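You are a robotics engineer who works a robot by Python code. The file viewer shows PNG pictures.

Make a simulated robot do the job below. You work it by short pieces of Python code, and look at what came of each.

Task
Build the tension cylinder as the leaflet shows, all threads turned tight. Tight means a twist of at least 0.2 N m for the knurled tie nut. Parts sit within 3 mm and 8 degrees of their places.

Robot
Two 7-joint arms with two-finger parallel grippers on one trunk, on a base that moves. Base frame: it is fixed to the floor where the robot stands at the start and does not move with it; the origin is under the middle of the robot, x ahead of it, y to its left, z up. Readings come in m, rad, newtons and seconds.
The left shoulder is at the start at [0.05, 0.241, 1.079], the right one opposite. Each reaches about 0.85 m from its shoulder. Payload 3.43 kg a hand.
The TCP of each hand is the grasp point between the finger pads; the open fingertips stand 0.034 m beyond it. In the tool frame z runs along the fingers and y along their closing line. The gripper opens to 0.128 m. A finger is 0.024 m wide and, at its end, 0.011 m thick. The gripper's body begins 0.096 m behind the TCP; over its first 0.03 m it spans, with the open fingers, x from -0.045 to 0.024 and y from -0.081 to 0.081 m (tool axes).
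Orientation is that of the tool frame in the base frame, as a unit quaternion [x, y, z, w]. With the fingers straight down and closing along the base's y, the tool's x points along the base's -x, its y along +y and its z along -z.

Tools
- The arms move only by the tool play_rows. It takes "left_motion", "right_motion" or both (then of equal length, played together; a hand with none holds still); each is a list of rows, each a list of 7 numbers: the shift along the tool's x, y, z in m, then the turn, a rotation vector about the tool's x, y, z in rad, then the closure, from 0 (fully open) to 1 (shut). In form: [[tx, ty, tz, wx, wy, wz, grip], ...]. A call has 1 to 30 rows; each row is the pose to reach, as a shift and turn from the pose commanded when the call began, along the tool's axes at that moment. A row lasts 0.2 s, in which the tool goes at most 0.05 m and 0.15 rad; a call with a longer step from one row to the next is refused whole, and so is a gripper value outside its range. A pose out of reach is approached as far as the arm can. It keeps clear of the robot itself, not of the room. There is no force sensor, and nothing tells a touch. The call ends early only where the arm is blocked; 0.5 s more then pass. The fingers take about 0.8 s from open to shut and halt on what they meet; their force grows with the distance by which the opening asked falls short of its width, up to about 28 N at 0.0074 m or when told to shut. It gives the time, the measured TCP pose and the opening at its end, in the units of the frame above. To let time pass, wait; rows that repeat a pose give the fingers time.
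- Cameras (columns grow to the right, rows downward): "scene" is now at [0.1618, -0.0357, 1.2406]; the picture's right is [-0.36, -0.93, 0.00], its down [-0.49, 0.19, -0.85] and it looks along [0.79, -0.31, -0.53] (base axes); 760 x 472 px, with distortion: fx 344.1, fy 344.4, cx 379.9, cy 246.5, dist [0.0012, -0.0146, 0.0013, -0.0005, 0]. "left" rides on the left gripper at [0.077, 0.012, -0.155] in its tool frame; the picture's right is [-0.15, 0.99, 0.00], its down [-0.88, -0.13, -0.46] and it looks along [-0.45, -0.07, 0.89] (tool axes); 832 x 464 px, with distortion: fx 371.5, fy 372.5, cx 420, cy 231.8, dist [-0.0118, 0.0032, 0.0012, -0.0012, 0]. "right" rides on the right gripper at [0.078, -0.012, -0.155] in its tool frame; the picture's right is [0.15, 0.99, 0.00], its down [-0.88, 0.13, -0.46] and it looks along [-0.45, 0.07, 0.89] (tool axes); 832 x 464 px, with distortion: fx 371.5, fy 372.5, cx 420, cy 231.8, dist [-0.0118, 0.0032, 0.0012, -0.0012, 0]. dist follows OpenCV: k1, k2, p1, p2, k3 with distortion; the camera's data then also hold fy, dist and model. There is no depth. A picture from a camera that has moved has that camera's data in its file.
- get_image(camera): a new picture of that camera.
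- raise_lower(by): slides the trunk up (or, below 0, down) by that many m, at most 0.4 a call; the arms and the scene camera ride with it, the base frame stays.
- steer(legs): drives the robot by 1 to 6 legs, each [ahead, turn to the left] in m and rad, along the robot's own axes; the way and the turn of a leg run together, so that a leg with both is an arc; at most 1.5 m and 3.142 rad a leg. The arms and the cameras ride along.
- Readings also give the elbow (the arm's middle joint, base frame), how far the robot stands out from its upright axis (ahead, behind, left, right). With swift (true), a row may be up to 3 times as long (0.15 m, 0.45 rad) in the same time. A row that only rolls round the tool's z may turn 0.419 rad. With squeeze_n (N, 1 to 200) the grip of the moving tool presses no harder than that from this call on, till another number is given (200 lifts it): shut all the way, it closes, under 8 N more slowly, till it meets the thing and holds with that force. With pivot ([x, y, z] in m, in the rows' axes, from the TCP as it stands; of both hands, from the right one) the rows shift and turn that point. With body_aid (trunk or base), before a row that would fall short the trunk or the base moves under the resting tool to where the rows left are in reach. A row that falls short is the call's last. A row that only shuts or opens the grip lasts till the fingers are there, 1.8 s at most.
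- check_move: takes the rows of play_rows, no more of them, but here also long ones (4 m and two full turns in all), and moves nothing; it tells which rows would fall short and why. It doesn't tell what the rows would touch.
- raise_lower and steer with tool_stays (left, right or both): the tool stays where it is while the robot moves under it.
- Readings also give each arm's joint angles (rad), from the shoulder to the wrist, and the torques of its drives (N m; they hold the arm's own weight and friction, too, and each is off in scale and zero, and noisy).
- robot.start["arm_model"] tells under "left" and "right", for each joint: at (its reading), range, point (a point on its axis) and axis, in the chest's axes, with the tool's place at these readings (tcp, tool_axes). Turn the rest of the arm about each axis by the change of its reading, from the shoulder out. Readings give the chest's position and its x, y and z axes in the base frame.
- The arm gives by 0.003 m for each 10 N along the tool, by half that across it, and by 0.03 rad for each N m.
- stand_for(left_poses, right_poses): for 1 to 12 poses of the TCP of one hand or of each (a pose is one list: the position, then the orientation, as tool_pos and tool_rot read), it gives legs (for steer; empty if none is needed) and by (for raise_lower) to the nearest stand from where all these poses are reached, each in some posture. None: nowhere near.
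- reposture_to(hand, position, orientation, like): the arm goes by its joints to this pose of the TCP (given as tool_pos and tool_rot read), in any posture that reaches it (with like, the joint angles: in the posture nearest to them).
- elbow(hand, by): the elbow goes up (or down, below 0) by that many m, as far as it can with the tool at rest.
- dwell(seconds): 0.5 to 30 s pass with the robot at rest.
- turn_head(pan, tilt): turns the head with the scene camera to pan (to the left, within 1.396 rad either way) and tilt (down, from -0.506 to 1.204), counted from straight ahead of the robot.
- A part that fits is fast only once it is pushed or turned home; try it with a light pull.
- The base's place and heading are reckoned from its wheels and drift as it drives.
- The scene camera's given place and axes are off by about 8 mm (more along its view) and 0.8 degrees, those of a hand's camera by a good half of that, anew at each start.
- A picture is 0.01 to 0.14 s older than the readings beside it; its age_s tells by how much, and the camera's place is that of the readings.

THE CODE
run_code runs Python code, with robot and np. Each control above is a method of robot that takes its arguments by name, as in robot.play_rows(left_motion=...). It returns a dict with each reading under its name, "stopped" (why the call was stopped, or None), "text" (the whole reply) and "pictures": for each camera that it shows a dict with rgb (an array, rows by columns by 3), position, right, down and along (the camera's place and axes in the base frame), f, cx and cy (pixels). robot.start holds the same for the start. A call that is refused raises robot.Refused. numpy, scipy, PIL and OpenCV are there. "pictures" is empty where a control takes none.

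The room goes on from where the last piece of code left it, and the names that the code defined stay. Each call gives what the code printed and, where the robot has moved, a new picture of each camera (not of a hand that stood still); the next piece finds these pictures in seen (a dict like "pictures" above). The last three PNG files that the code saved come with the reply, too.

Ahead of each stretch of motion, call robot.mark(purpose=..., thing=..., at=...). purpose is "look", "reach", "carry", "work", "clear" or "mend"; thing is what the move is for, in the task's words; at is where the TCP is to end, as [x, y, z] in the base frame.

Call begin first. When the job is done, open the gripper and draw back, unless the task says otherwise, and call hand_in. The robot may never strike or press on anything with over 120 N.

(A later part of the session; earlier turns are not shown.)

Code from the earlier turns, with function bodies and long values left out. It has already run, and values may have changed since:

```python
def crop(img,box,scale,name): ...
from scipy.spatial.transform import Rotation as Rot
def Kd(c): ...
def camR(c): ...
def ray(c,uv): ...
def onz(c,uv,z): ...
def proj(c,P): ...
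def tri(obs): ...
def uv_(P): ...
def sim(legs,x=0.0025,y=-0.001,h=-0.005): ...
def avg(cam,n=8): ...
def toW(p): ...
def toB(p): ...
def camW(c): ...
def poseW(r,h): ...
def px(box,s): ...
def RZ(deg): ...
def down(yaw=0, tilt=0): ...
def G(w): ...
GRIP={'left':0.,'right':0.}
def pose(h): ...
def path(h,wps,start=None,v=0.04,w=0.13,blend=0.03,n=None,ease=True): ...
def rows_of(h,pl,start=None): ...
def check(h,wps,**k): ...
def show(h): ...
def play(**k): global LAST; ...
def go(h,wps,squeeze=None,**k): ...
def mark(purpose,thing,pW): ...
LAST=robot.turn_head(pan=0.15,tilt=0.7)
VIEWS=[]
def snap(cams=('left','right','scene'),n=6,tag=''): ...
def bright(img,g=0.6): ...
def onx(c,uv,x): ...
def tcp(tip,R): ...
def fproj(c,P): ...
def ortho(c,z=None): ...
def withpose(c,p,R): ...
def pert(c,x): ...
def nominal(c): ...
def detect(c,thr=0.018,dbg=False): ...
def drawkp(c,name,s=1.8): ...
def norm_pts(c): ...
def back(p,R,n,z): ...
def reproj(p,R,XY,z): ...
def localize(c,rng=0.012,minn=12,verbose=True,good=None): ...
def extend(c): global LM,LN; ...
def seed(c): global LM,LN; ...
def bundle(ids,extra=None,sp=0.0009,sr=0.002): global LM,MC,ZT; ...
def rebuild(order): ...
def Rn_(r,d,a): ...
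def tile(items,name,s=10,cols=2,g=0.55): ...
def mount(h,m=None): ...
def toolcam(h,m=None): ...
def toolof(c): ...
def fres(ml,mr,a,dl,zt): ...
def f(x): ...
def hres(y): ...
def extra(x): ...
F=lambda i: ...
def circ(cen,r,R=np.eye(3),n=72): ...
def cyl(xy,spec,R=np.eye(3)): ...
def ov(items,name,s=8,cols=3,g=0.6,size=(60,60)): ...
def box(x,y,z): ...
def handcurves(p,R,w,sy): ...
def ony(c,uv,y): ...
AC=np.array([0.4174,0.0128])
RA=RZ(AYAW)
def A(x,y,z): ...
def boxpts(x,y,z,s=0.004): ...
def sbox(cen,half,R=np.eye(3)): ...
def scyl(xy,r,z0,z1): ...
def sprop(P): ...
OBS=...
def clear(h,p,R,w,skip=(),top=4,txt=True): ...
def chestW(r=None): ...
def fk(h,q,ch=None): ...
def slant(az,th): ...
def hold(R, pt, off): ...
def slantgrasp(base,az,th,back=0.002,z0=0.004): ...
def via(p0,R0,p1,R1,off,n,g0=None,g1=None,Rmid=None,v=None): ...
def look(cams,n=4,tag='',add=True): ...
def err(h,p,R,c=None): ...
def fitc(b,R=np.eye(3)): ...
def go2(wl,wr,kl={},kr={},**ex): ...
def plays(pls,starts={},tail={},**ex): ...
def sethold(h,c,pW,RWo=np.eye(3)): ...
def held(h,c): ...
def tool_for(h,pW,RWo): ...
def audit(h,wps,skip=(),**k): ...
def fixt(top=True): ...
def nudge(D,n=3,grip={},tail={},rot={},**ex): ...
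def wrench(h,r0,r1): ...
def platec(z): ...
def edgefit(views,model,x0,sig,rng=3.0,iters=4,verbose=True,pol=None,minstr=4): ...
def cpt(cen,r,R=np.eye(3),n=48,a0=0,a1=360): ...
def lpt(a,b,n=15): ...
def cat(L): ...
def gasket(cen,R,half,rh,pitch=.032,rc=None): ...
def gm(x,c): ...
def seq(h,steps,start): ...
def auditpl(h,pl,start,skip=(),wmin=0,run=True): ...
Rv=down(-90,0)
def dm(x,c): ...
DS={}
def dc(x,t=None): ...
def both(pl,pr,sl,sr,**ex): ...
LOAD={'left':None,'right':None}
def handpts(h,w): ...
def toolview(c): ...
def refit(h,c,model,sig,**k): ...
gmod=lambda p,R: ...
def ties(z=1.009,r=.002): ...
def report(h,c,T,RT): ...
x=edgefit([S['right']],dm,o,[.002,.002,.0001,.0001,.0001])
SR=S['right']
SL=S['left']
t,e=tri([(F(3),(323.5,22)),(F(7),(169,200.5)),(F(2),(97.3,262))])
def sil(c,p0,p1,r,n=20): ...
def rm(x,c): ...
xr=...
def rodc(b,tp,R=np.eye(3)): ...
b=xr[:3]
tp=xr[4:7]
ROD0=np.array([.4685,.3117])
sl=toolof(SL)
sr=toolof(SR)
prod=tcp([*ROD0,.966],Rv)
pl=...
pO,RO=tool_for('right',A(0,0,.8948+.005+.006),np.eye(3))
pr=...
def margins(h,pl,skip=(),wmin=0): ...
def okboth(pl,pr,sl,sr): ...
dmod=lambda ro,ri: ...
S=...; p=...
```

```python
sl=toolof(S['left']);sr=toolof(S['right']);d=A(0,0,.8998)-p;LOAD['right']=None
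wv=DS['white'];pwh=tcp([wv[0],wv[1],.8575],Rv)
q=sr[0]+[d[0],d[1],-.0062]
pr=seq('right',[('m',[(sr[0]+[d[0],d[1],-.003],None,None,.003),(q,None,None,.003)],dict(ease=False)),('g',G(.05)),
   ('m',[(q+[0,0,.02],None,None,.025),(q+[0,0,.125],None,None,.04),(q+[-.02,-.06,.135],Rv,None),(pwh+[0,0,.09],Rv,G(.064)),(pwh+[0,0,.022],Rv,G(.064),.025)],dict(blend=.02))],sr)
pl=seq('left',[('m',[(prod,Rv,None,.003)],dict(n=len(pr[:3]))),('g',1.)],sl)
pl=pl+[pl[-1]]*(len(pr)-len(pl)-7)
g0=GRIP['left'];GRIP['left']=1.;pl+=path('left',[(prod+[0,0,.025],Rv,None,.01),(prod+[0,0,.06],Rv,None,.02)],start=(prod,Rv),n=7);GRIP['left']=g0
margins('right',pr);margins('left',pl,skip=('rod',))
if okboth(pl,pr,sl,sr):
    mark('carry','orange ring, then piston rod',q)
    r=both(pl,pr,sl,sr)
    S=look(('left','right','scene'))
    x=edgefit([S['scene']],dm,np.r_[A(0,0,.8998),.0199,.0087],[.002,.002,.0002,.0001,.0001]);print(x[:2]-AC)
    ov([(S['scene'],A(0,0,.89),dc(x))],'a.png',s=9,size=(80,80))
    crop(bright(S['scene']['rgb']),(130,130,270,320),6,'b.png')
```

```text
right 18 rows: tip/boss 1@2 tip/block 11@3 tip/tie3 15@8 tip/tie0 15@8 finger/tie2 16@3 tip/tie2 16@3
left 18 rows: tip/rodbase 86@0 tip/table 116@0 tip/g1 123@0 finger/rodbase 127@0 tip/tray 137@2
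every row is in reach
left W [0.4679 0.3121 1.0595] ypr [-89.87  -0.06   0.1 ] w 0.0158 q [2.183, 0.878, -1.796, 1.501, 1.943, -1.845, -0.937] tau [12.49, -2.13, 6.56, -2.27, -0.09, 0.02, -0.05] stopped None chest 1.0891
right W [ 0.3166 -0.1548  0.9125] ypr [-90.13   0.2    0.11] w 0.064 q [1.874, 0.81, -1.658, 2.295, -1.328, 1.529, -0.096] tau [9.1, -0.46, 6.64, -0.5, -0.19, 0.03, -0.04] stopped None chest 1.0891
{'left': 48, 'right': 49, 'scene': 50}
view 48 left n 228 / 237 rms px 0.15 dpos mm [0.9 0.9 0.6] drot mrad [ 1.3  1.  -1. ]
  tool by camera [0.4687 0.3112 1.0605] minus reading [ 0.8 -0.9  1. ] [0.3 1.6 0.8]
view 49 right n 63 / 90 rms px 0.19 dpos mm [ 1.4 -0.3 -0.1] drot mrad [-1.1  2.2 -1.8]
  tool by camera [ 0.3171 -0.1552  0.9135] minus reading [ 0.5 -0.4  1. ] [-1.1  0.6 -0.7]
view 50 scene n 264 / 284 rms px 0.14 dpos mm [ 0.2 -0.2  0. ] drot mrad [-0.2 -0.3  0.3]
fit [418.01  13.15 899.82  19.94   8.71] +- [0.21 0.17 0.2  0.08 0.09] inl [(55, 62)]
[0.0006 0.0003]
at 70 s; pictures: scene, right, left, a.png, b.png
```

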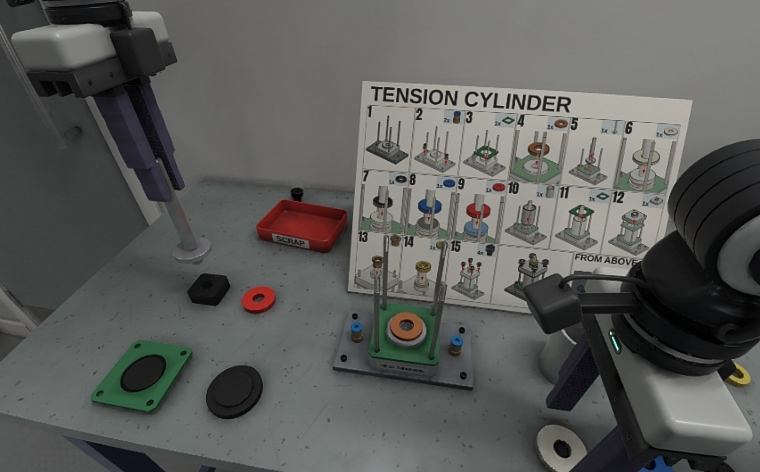

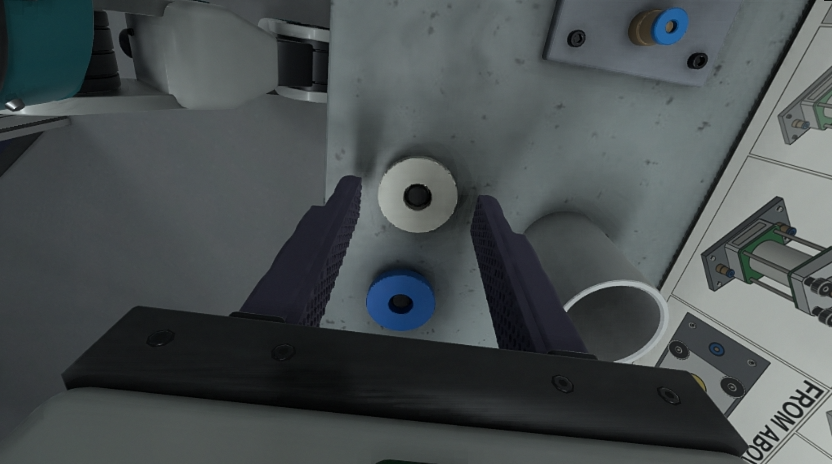

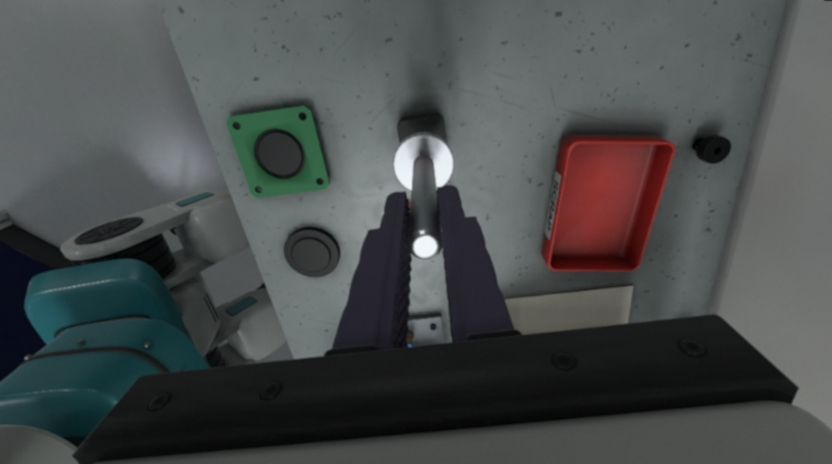

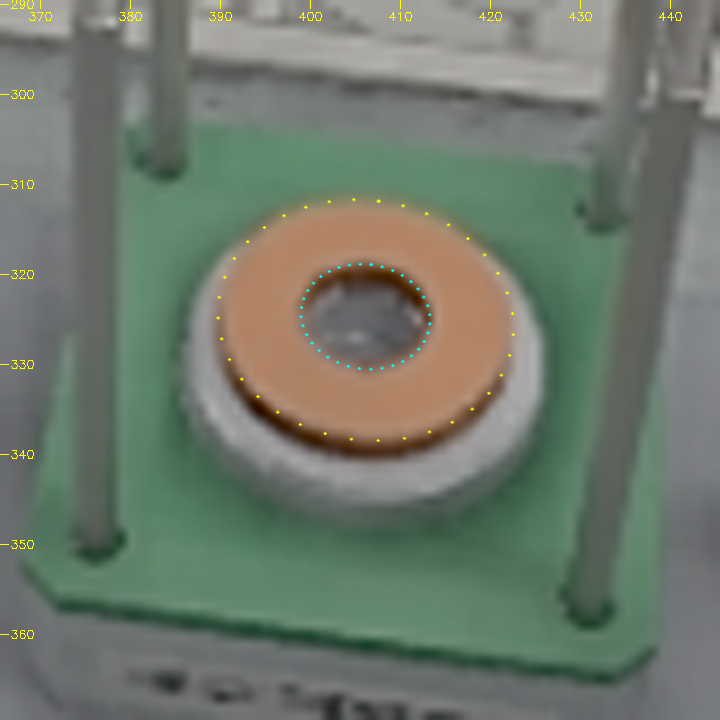

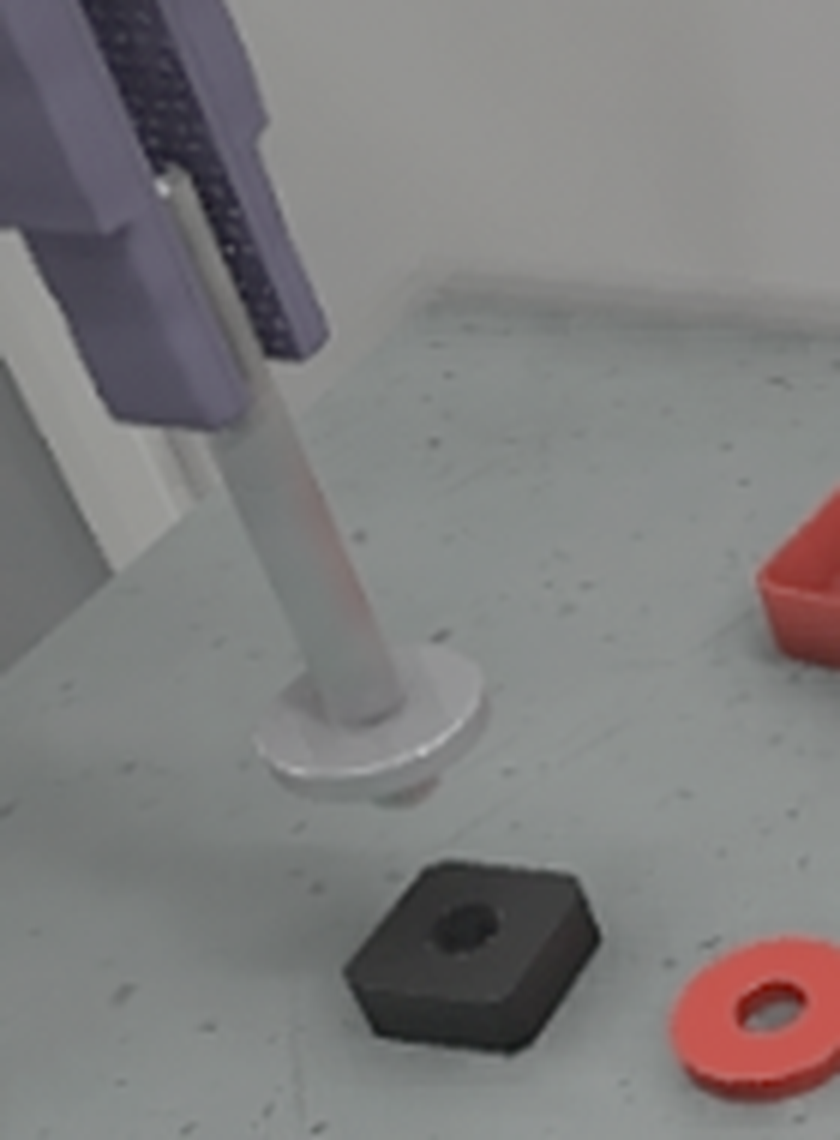

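```python
def rodm(x,c):
    R=Rot.from_rotvec([x[3],x[4],0]).as_matrix();b=x[:3];a=R[:,2]
    if c['cam']=='scene': return cat([cpt(b,.0234,R)]+sil(c,b+a*.02,b+a*.07,.0079))
    return cat([cpt(b,.0234,R),cpt(b+a*.1275,x[5],R,32)])
xr=edgefit([S['left'],S['scene']],rodm,np.r_[ROD0,.8793+.0605,0,0,.006],[.002,.002,.001,.01,.01,.001],rng=3)
b=xr[:3];Rr=Rot.from_rotvec([xr[3],xr[4],0]).as_matrix();a=Rr[:,2]
cur=rodc(b,b+a*.1275,Rr)+[circ(b-a*.026,.008,Rr)]
ov([(S['left'],b,cur),(S['left'],b+a*.1275,cur),(S['scene'],b,cur)],'a.png',s=6,size=(80,80))
sethold('left',S['left'],b,Rr)
```

```text
fit [468.02 310.53 940.81   4.83   3.74   5.78] +- [0.11 0.11 0.19 1.41 1.08 0.06] inl [(46, 63), (73, 78)]
left in hand [ -0.5402  -0.7067 119.6763]
at 70 s; pictures: a.png
```

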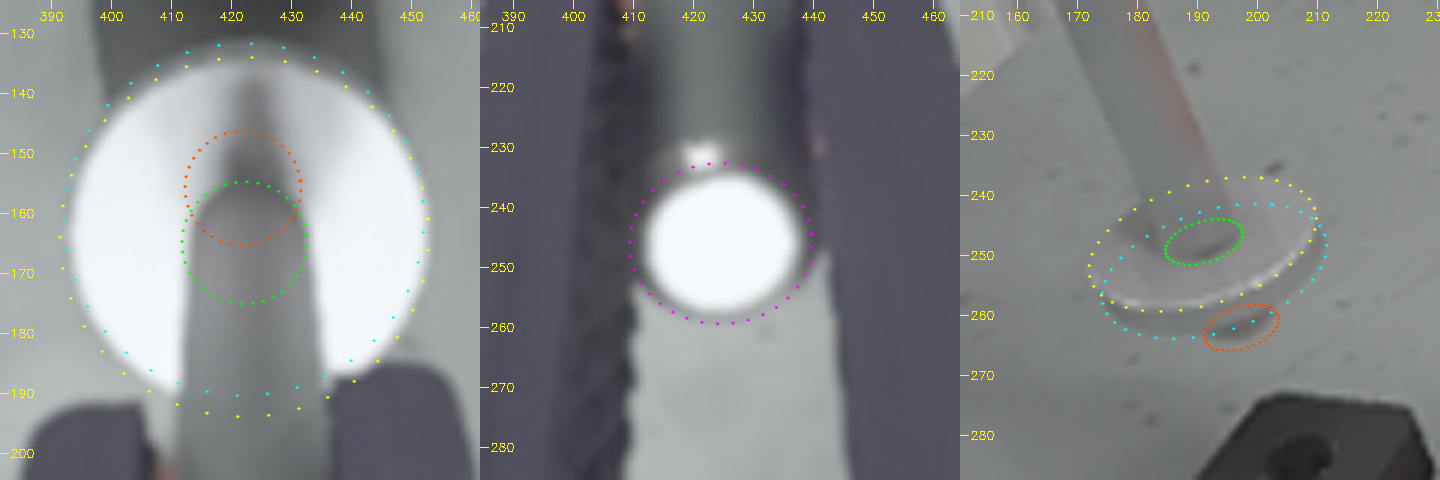

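```python
LOAD['left']=np.vstack([circ((0,0,z),.0236) for z in(0,-.008)]+[circ((0,0,-.027),.008)]+[circ((0,0,z),.008,n=12) for z in np.arange(0,.12,.01)])
OBS.pop('rod');OBS['rodbase']=scyl(ROD0,.03,.85,.872);OBS['boss']=scyl(A(0,0,0),.0238,.88,.8998)
sl=toolof(S['left']);sr=toolof(S['right'])
pP,RP=tool_for('left',A(0,0,.9305),np.eye(3))
DS['white']=wv=edgefit([VIEWS[i] for i in(0,1,7,16,36,49)],dm,DS['white'],[.002,.002,.002,.003,.002]);pwh=tcp([wv[0],wv[1],.8575],Rv)
pl=seq('left',[('m',[(pP+[.001,.15,.014],RP,None,.035),(pP+[0,.08,.014],RP,None,.022),(pP+[0,0,.014],RP,None,.018),(pP,RP,None,.006)],dict(blend=.02))],sl)
pr=seq('right',[('m',[(pwh+[0,0,.008],Rv,None,.005),(pwh,Rv,None,.002)],dict(n=len(pl)))],sr);pr.append(pr[-1][:2]+(1.,))
margins('left',pl,wmin=.016);margins('right',pr,wmin=.048)
if okboth(pl,pr,sl,sr):
    mark('carry','piston rod',pP)
    r=both(pl,pr,sl,sr)
    S=look(('left','right','scene'))
    p,R=report('left',S['left'],A(0,0,.9078),np.eye(3))
    x=edgefit([S['left'],S['scene']],rodm,np.r_[p,0,0,.0058],[.002,.002,.001,.01,.01,.0002],rng=2.5)
    Rr=Rot.from_rotvec([x[3],x[4],0]).as_matrix();b=x[:3];a=Rr[:,2];print('stub end',(b-a*.027-A(0,0,.8998))*1e3)
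    cur=rodc(b,b+a*.1275,Rr)+[circ(b-a*.026,.008,Rr),circ(A(0,0,.8998),.0199)]
    ov([(S['left'],b,cur),(S['scene'],b-[0,0,.01],cur)],'a.png',s=8,size=(90,90))
    xw=edgefit([S['right']],dm,wv,[.002,.002,.0001,.0001,.0001]);sethold('right',S['right'],xw[:3])
    ov([(S['right'],xw[:3],dc(xw))],'b.png',s=6,size=(120,110))
```

```text
fit [ 316.98 -156.31  863.75   24.06    8.41] +- [0.04 0.05 0.09 0.03 0.04] inl [(54, 72), (69, 72), (63, 64), (60, 61), (56, 57), (58, 72)]
left 16 rows: load/boss 4@15 load/tie1 5@10 load/tie2 6@10 load/tie3 19@14 load/tie0 19@14 tip/tie2 23@11
right 17 rows: tip/table 7@15 finger/barrel 27@9 tip/barrel 33@9 finger/table 48@15 body/barrel 58@15 tip/plate 75@2
every row is in reach
left W [0.4173 0.0164 1.0463] ypr [-89.87  -0.06   0.1 ] w 0.0158 q [2.173, 0.234, -1.717, 1.497, 2.152, -1.62, -0.333] tau [13.24, 3.31, 6.23, -4.13, -0.09, 0.04, -0.03] stopped None chest 1.0874
right W [ 0.3168 -0.1561  0.8904] ypr [-90.13   0.2    0.11] w 0.0472 q [1.841, 0.813, -1.703, 2.307, -1.391, 1.492, -0.093] tau [8.6, -1.03, 6.46, 0.14, -0.13, 0.01, -0.01] stopped None chest 1.0874
{'left': 51, 'right': 52, 'scene': 53}
view 51 left n 74 / 81 rms px 0.15 dpos mm [ 0.6  1.1 -0.1] drot mrad [ 1.3  0.6 -0.2]
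  tool by camera [0.4181 0.0159 1.0483] minus reading [ 0.8 -0.5  2. ] [0.8 2.2 0.9]
view 52 right n 51 / 70 rms px 0.28 dpos mm [ 0.6 -0.1 -0.3] drot mrad [ 1.2 -1.9 -0.8]
  tool by camera [ 0.3175 -0.1564  0.8909] minus reading [ 0.8 -0.3  0.5] [-0.4  0.4 -1. ]
view 53 scene n 270 / 282 rms px 0.15 dpos mm [ 0.2 -0.1  0.1] drot mrad [-0.2 -0.2  0.2]
left part minus place mm [-0.11  2.53 20.84] mrad [5.3 4.4 0. ]
fit [417.84  15.76 929.04   5.79  -0.53   5.78] +- [0.11 0.1  0.23 1.37 1.09 0.06] inl [(54, 75), (56, 74)]
stub end [0.4513 3.1209 2.2447]
fit [ 317.57 -156.19  863.75   24.02    8.43] +- [0.07 0.08 0.1  0.05 0.06] inl [(52, 71)]
right in hand [ 0.1227  0.0059 27.175 ]
at 74 s; pictures: scene, right, left, a.png, b.png
```

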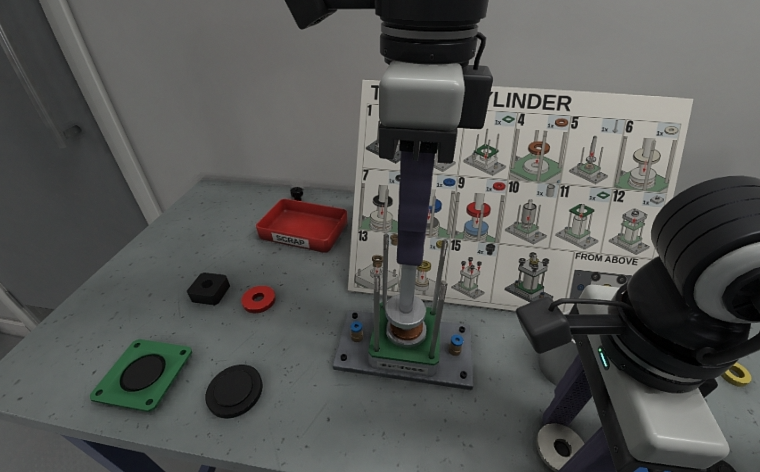

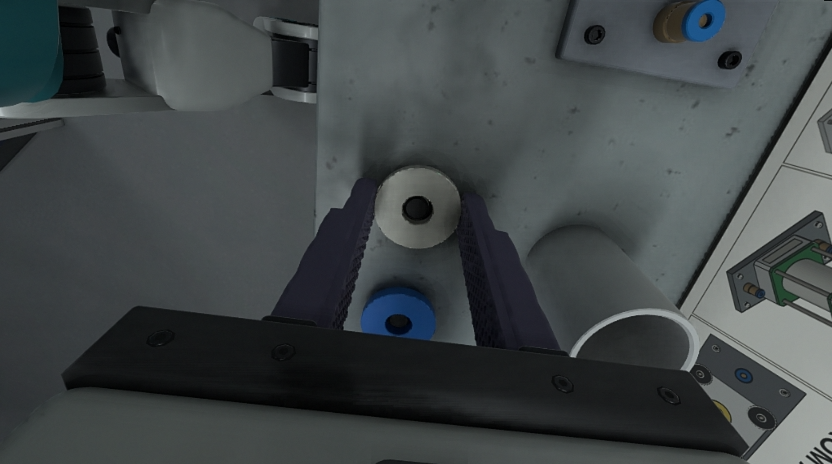

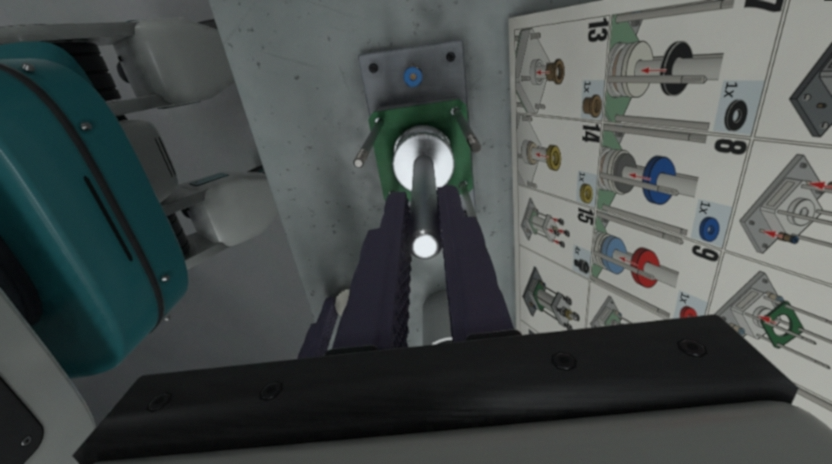

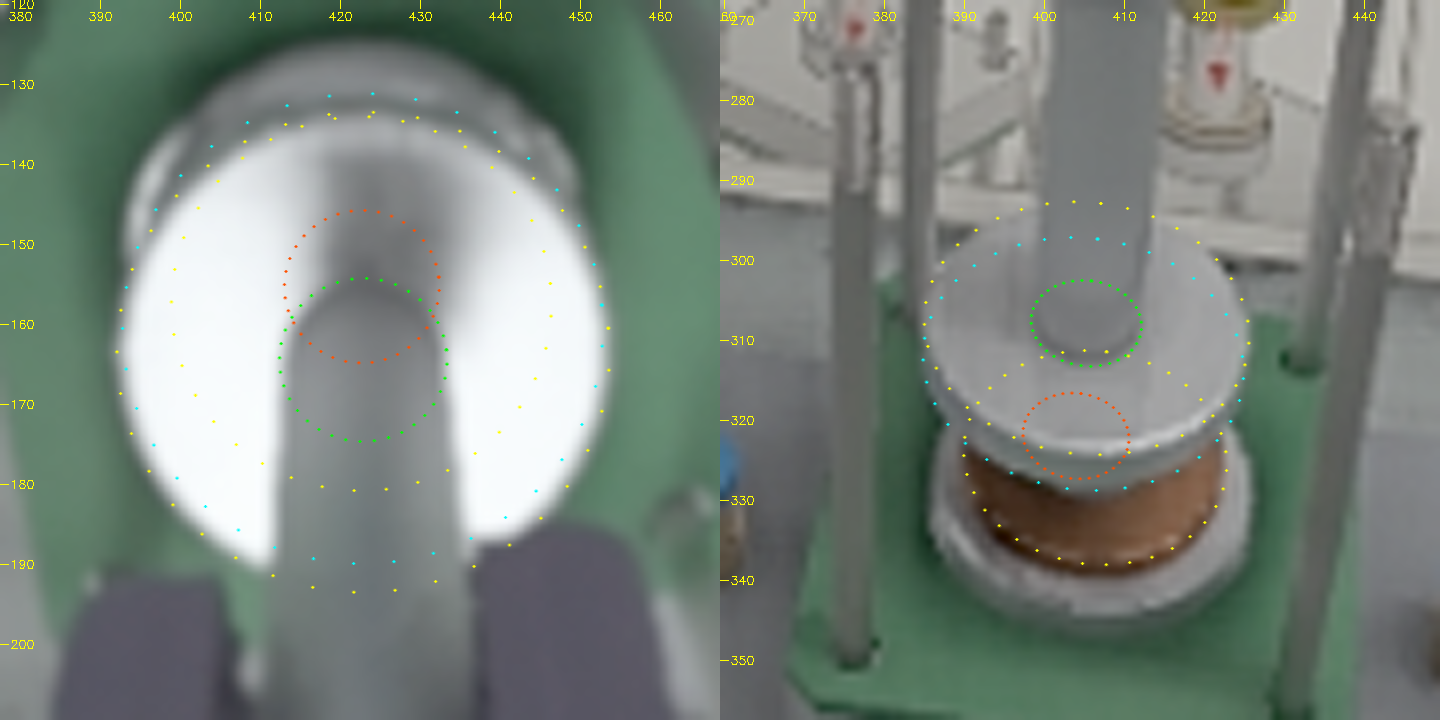

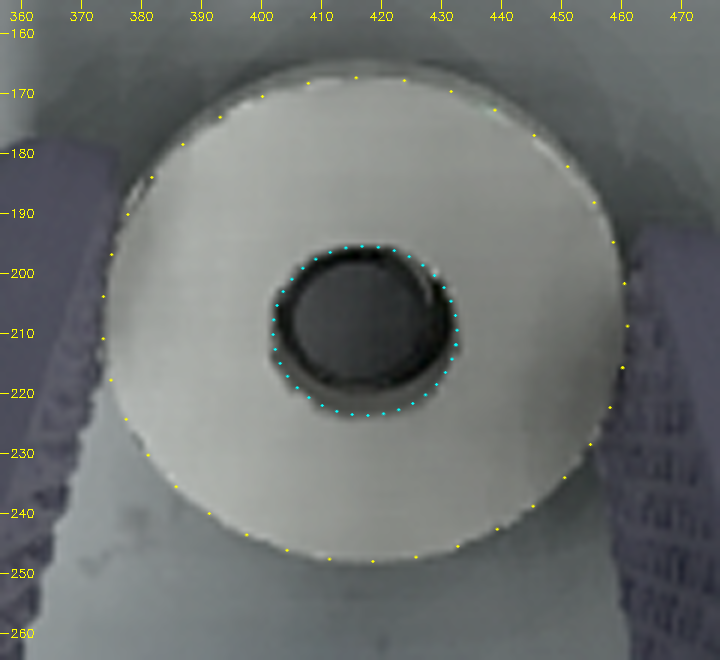

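```python
SR=S['right']
def rodnow(S,p):
    x=edgefit([S['left'],S['scene']],rodm,np.r_[p,0,0,.0058],[.002,.002,.001,.01,.01,.0002],rng=2.5)
    Rr=Rot.from_rotvec([x[3],x[4],0]).as_matrix();e=x[:3]-Rr[:,2]*.027-A(0,0,.8998);print('stub end',e*1e3);return x,e
r=nudge({'left':[-.0003,-.0029,-.0005]},2)
S=look(('left','scene'));p,R=report('left',S['left'],A(0,0,.9078),np.eye(3));x,e=rodnow(S,p)
```

```text
left W [0.4165 0.0148 1.0477] ypr [-89.87  -0.06   0.1 ] w 0.0158 q [2.173, 0.229, -1.717, 1.494, 2.154, -1.62, -0.332] tau [12.6, 3.28, 6.34, -4.16, -0.11, -0.04, -0.04] stopped None chest 1.0874
{'left': 54, 'scene': 55}
view 54 left n 74 / 78 rms px 0.16 dpos mm [ 0.7 -0.7  0.2] drot mrad [ 2.1  1.7 -0.9]
  tool by camera [0.4178 0.0137 1.0486] minus reading [ 1.4 -1.   0.9] [0.9 2.5 1.2]
view 55 scene n 274 / 280 rms px 0.14 dpos mm [ 0.1 -0.1  0. ] drot mrad [-0.3 -0.5  0.3]
left part minus place mm [-0.36  0.38 21.14] mrad [5.4 4.7 0.4]
fit [417.58  13.7  929.07   7.76  -0.26   5.79] +- [0.1  0.09 0.2  1.23 1.03 0.06] inl [(55, 75), (60, 77)]
stub end [0.1828 1.105  2.2679]
at 75 s; pictures: scene
```

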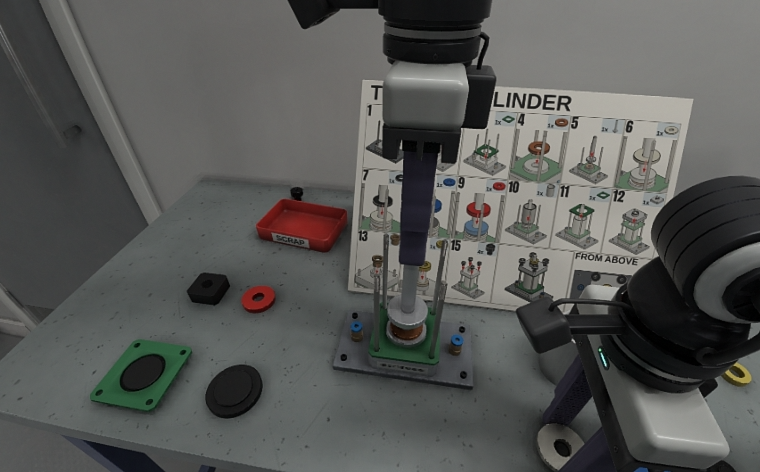

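```python
REF=LAST
mark('carry','piston rod',pose('left')[0]+[0,-.001,-.0213])
r=nudge({'left':[[-.0001,-.0009,-.001],[-.0001,-.0009,-.0235]]},[1,7])
S=look(('left','scene'));p,R=report('left',S['left'],A(0,0,.9078),np.eye(3));x,e=rodnow(S,p);print(wrench('left',REF,LAST).round(2))
Rr=Rot.from_rotvec([x[3],x[4],0]).as_matrix();b=x[:3];a=Rr[:,2]
cur=rodc(b,b+a*.1275,Rr)
ov([(S['left'],b,cur),(S['scene'],b-[0,0,.01],cur)],'a.png',s=8,size=(90,90))
```

```text
left W [0.4169 0.0124 1.0267] ypr [-89.72   0.26   0.01] w 0.0158 q [2.14, 0.229, -1.728, 1.529, 2.122, -1.583, -0.307] tau [10.46, 2.07, 4.89, -2.94, -0.12, 0.61, 0.03] stopped None chest 1.0875
{'left': 56, 'scene': 57}
view 56 left n 71 / 74 rms px 0.15 dpos mm [ 1.6 -0.7 -0.6] drot mrad [ 1.   0.7 -1.2]
  tool by camera [0.4172 0.0116 1.028 ] minus reading [ 0.3 -0.8  1.3] [ 0.1  0.4 -1.4]
view 57 scene n 264 / 276 rms px 0.14 dpos mm [ 0.3 -0.1  0. ] drot mrad [-0.3 -0.1  0.3]
left part minus place mm [-0.9  -1.21  0.54] mrad [10.   4.1  0.5]
fit [416.98  12.06 908.59  11.38  -0.43   5.77] +- [0.1  0.1  0.21 1.21 0.99 0.06] inl [(55, 74), (52, 74)]
stub end [ -0.4084  -0.4287 -18.2049]
[ 0.35 -2.23 -7.13  0.01 -0.08  0.06]
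at 77 s; pictures: scene, left, a.png
```

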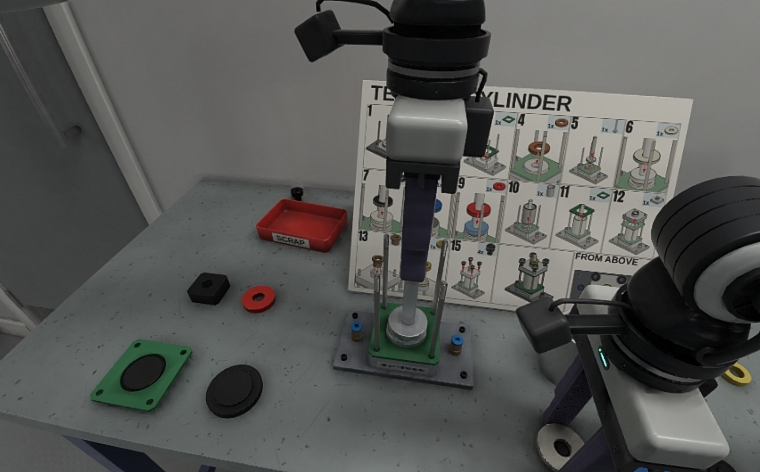

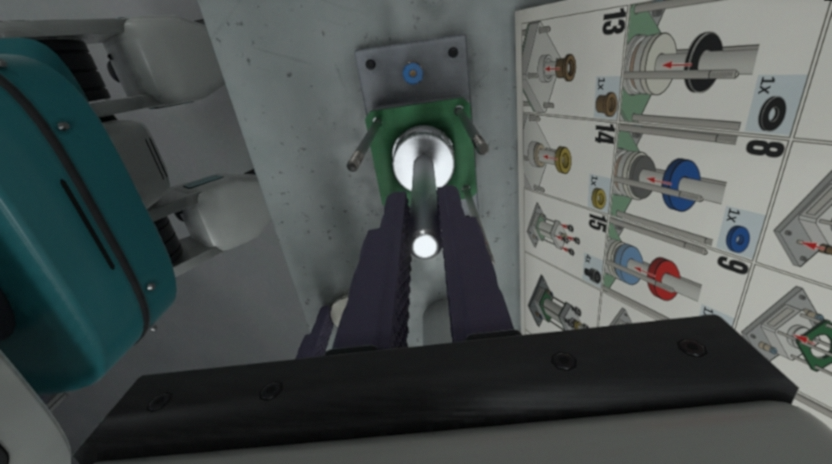

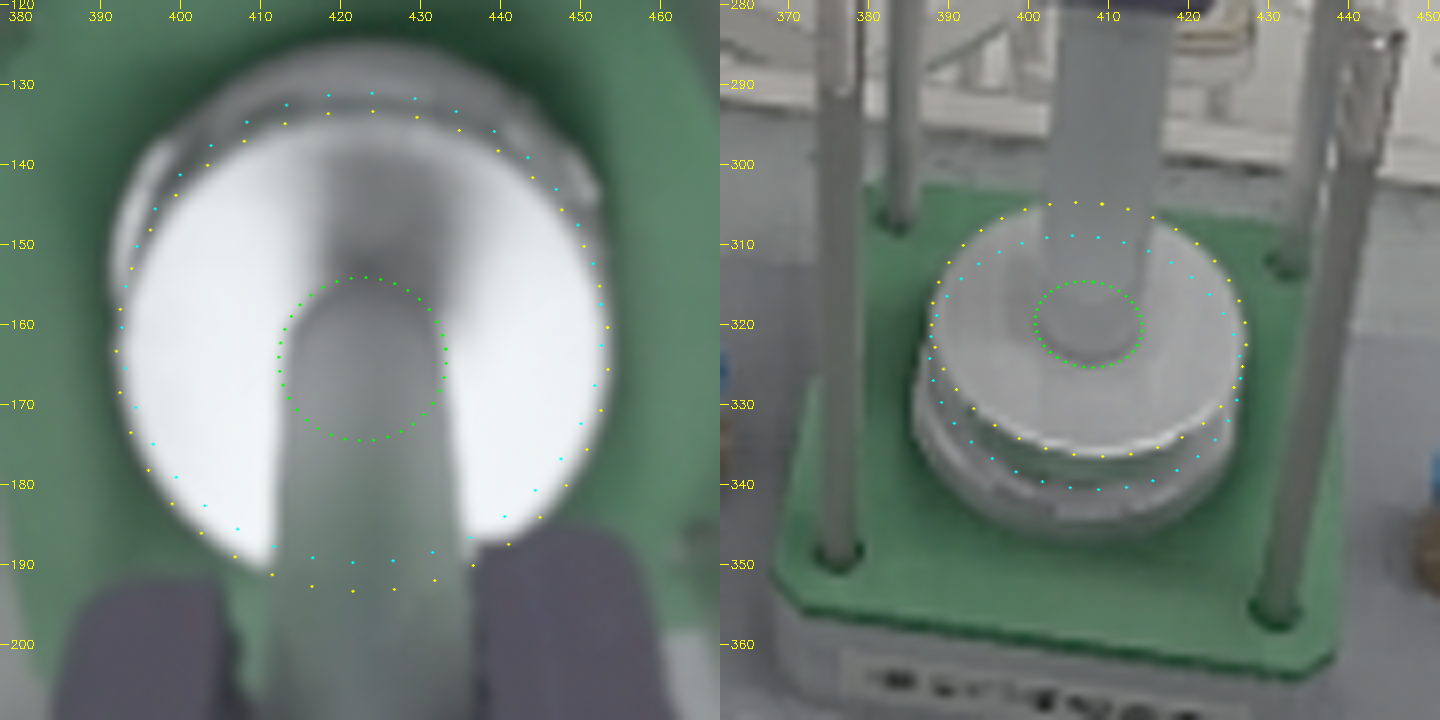

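```python
sl=toolof(S['left']);LOAD['left']=None;sr=toolof(SR)
OBS['prod']=scyl(A(0,0,0),.008,.9,1.0365);OBS['boss']=scyl(A(0,0,0),.024,.88,.9085)
rd=DS['red'];pred=tcp([rd[0],rd[1],.8528],Rv)
cl=(sl[0]+[0,0,-.003],sl[1]);q=sl[0]+[.0005,.0015,-.0003]
pl=seq('left',[('m',[(q,None,None,.002)],dict(ease=False)),('g',G(.036)),
   ('m',[(q+[0,0,.032],None,None,.02),(q+[0,.06,.04],None,None,.035),(pred+[0,-.03,.09],Rv,G(.064)),(pred+[0,0,.022],Rv,G(.064),.025)],dict(blend=.015))],cl)
LOAD['right']=np.vstack([circ((0,0,z),.024) for z in(0,-.005)])
ZR=1.0365
def over(h,t,dz=.003,top=None): return tool_for(h,(A(0,0,ZR) if top is None else top)+[0,0,t+dz],np.eye(3))
pO,RO=over('right',.005,.004)
pr=seq('right',[('m',[(sr[0]+[0,0,.025],None,None,.01),(np.array([.34,-.12,1.06]),RO,None,.03),(pO+[-.02,-.045,.02],RO,None,.025),(pO+[0,0,.018],RO,None,.02),(pO,RO,None,.006)],dict(blend=.02))],sr)
pr=[(sr[0],sr[1],1.)]*2+pr
margins('left',pl[2:]);margins('right',pr,wmin=.047)
if okboth(pl,pr,cl,sr):
    mark('carry','white disc',pO)
    r=both(pl,pr,cl,sr)
    S=look(('left','right','scene'));SL=S['left']
    refit('right',S['right'],dmod(.02405,.0084),[.001,.001,.0003,.01,.01,.0001])
    def rodaxis(views,z0=.93,z1=1.03,x0=None):
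        def m(x,c): return cat(sil(c,np.r_[x[:2],z0],np.r_[x[2:4],z1],x[4],30))
        return edgefit(views,m,np.r_[AC,AC,.0079] if x0 is None else x0,[.001,.001,.0015,.0015,.0002],rng=2.5)
    xa=rodaxis([S['right'],S['scene']])
    p,R=report('right',S['right'],A(0,0,ZR+.005),np.eye(3))
    cur=[circ(p,.024,R),circ(p,.0084,R),circ(A(0,0,ZR),.006),circ(A(0,0,ZR-.002),.008),circ(A(0,0,.9085),.0234),circ(A(0,0,.9085),.008)]
    ov([(S['right'],p+[0,0,-.03],cur)],'a.png',s=7,size=(130,160))
    ov([(S['scene'],A(0,0,.98),cur)],'b.png',s=6,size=(100,170))
```

```text
left 13 rows: finger/prod 10@0 tip/prod 10@0 tip/tie2 17@0 tip/tie1 17@0 tip/tie0 17@0 tip/tie3 20@2
right 21 rows: tip/table 7@0 load/table 9@0 tip/prod 16@20 load/prod 16@20 tip/tie0 34@20 tip/tie3 34@20
every row is in reach
left W [0.4643 0.2329 0.9061] ypr [-89.87  -0.67   0.01] w 0.0636 q [1.957, 0.82, -1.909, 1.758, 1.824, -1.464, -0.689] tau [12.13, -0.26, 6.34, -1.67, -0.06, 0.03, -0.01] stopped None chest 1.0888
right W [0.4172 0.0126 1.0706] ypr [-90.13   0.06  -0.1 ] w 0.0472 q [2.075, 0.131, -1.527, 1.363, -1.093, 1.77, -0.276] tau [11.3, 2.75, 6.46, -1.42, -0.22, -0.04, 0.01] stopped None chest 1.0888
{'left': 58, 'right': 59, 'scene': 60}
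view 58 left n 106 / 125 rms px 0.34 dpos mm [1.2 0.6 0.5] drot mrad [ 0.9 -0.3 -0.2]
  tool by camera [0.466  0.232  0.9073] minus reading [ 1.8 -0.9  1.2] [-0.1 -1.4 -0.5]
view 59 right n 128 / 155 rms px 0.22 dpos mm [ 1.2 -1.2  0.3] drot mrad [-2.6 -1.3 -0.6]
  tool by camera [0.4169 0.0134 1.0712] minus reading [-0.3  0.8  0.6] [-1.2 -0.5 -0.5]
view 60 scene n 311 / 328 rms px 0.15 dpos mm [ 0.  -0.2 -0.1] drot mrad [-0.1 -0.6  0.3]
fit [ 0.15  0.01 -0.05 -0.46  0.48  0.  ] +- [0.1  0.15 0.28 7.64 9.03 0.1 ] inl [(31, 58)]
fit [416.83  12.54 417.64  12.74   7.87] +- [0.13 0.23 0.27 0.3  0.07] inl [(24, 24), (33, 38)]
right part minus place mm [-0.54  0.74  2.53] mrad [-3.2  2.8  0.5]
at 81 s; pictures: scene, right, left, a.png, b.png
```

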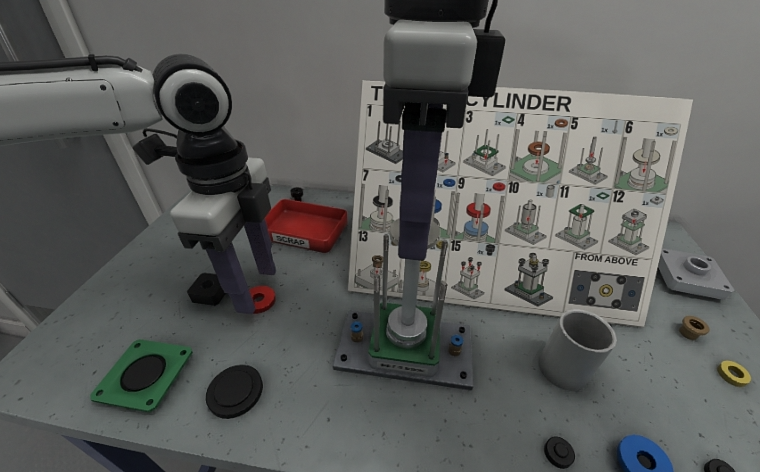

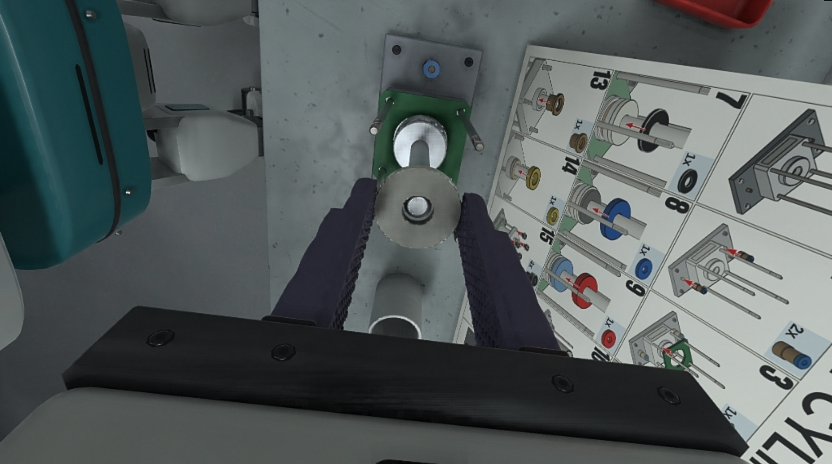

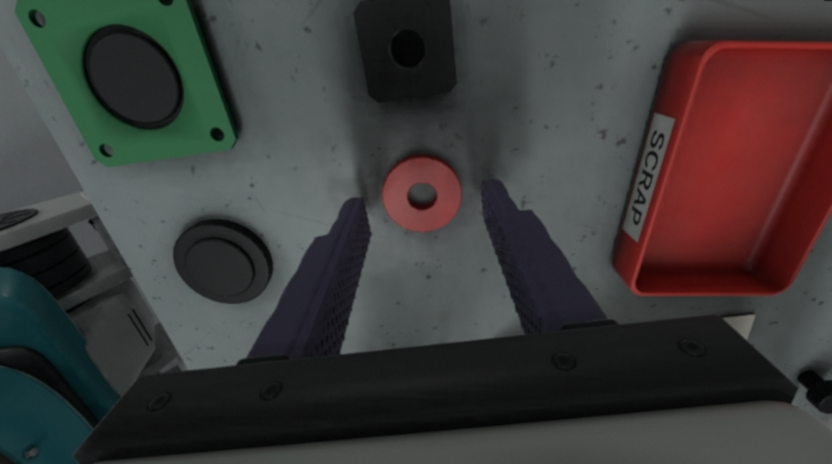

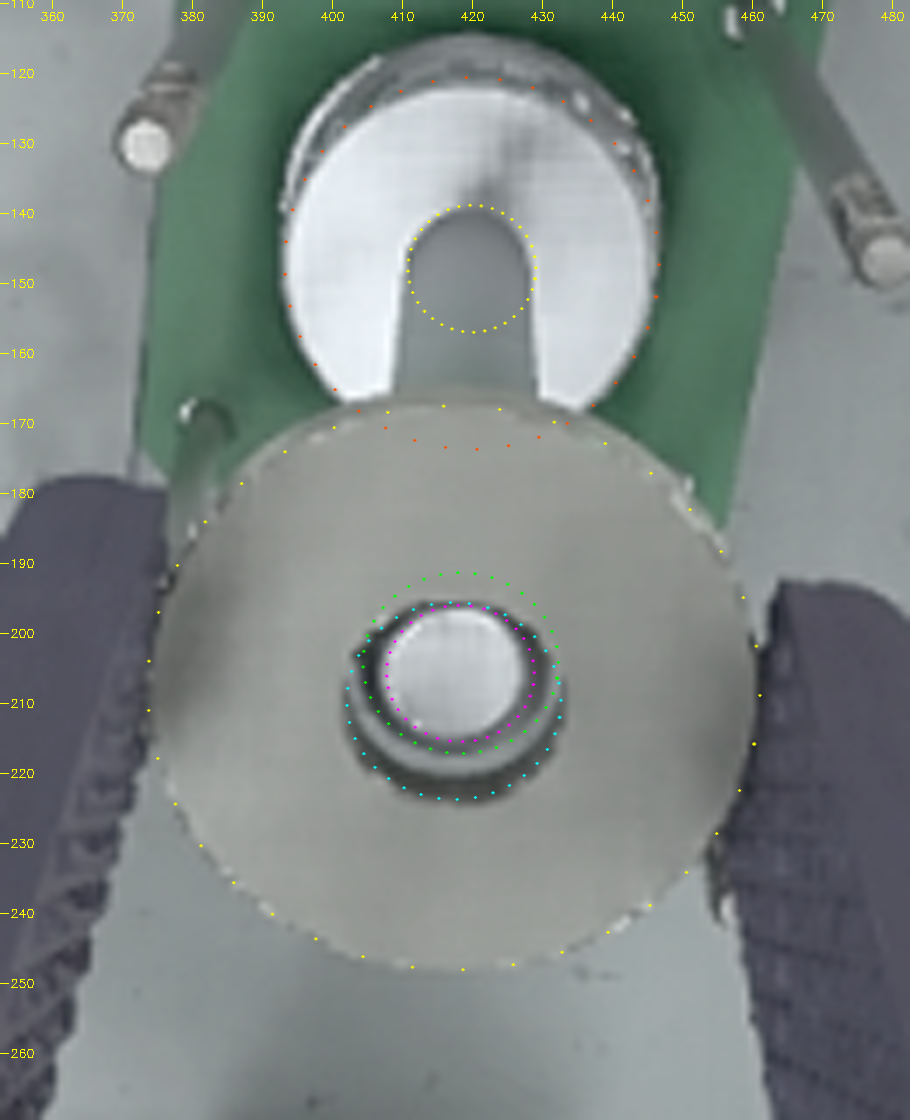

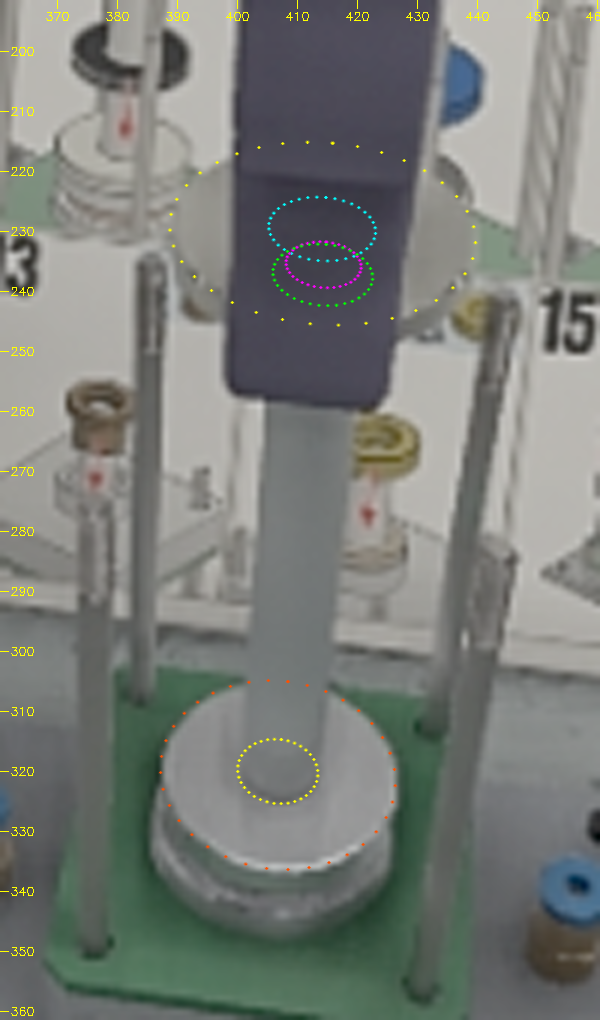

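```python
RC=np.array([.4171,.0127])
def slide(h,c,t,zseat,wopen,gap=.004):
    s=toolof(c);p,R=held(h,c);d=np.r_[RC-p[:2],0]
    q=s[0]+d+[0,0,zseat+t+gap-p[2]]
    return s,q,[('m',[(s[0]+d+[0,0,-.002],None,None,.003),(s[0]+d+[0,0,-.012],None,None,.005),(q+[0,0,.012],None,None,.025),(q,None,None,.008)],dict(ease=False,blend=.002)),('g',G(wopen))]
sr,q,st=slide('right',S['right'],.005,.9085,.057,.0045);LOAD['right']=None
bk=DS['black'];pbk=tcp([bk[0],bk[1],.857],Rv)
up=np.r_[q[:2],1.022+.034]
pr=seq('right',st+[('m',[(up,None,None,.04),(up+[-.005,-.07,.005],Rv,None),(pbk+[0.01,.07,.1],Rv,G(.06),.045),(pbk+[0,0,.02],Rv,G(.06),.03)],dict(blend=.015))],sr)
margins('right',pr,wmin=.047,skip=('boss',))
def ok1(h,pl,s):
    rr=rows_of(h,pl,s)
    if len(rr)>30: print('too many rows',len(rr));return False
    t=robot.check_move(**{h+'_motion':rr})['text'];print(t);return t.startswith('every row')
def stack(c,z,r,name,cen=None):
    x=edgefit([c],lambda x,c_:cat([cpt(x[:3],r,a0=60,a1=300)]),np.r_[RC,z],[.0003,.0006,.003],rng=3)
    ov([(c,np.r_[RC,z],[circ(x[:3],r),circ(np.r_[RC,z],r)])],name,s=9,size=(80,80));return x
if ok1('right',pr,sr):
    mark('carry','white disc',q)
    r=plays({'right':pr},{'right':sr})
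    S=look(('right','scene'));stack(S['scene'],.9135,.024,'a.png');err('right',pbk+[0,0,.02],Rv,S['right'])
    DS['black']=edgefit([VIEWS[i] for i in(1,9,39,44)]+[S['right']],dm,DS['black'],[.002,.002,.002,.003,.002])
    ov([(S['right'],DS['black'][:3],dc(DS['black'],.003))],'b.png',s=6,size=(120,110),g=.45)
```

```text
right 27 rows: body/prod 5@8 tip/tie3 15@13 tip/tie0 15@13 tip/prod 15@0 finger/prod 15@4 finger/tie0 17@5
every row is in reach
right W [ 0.3195 -0.397   0.9092] ypr [-89.72   0.     0.  ] w 0.0592 q [1.82, 1.574, -1.607, 2.185, -1.449, 1.745, -0.953] tau [4.61, -2.27, 6.99, 0.74, -0.18, 0.03, 0.03] stopped None chest 1.0891
{'right': 61, 'scene': 62}
view 61 right n 122 / 137 rms px 0.26 dpos mm [ 1.3  0.8 -0.2] drot mrad [-0.7 -0.4 -1. ]
  tool by camera [ 0.3189 -0.3963  0.911 ] minus reading [-0.6  0.7  1.8] [-2.2 -0.  -1.9]
view 62 scene n 321 / 330 rms px 0.13 dpos mm [ 0.3 -0.2 -0. ] drot mrad [-0.1 -0.1  0.4]
fit [417.09  11.86 915.24] +- [0.29 0.15 0.46] inl [(40, 47)]
right err mm [3.1 0.1 0. ] mrad [-2.2 -0.   3. ]
fit [ 315.84 -396.1   862.4    21.27    8.72] +- [0.05 0.13 0.2  0.04 0.06] inl [(13, 16), (57, 66), (59, 71), (39, 58), (52, 67)]
at 87 s; pictures: scene, right, a.png, b.png
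```

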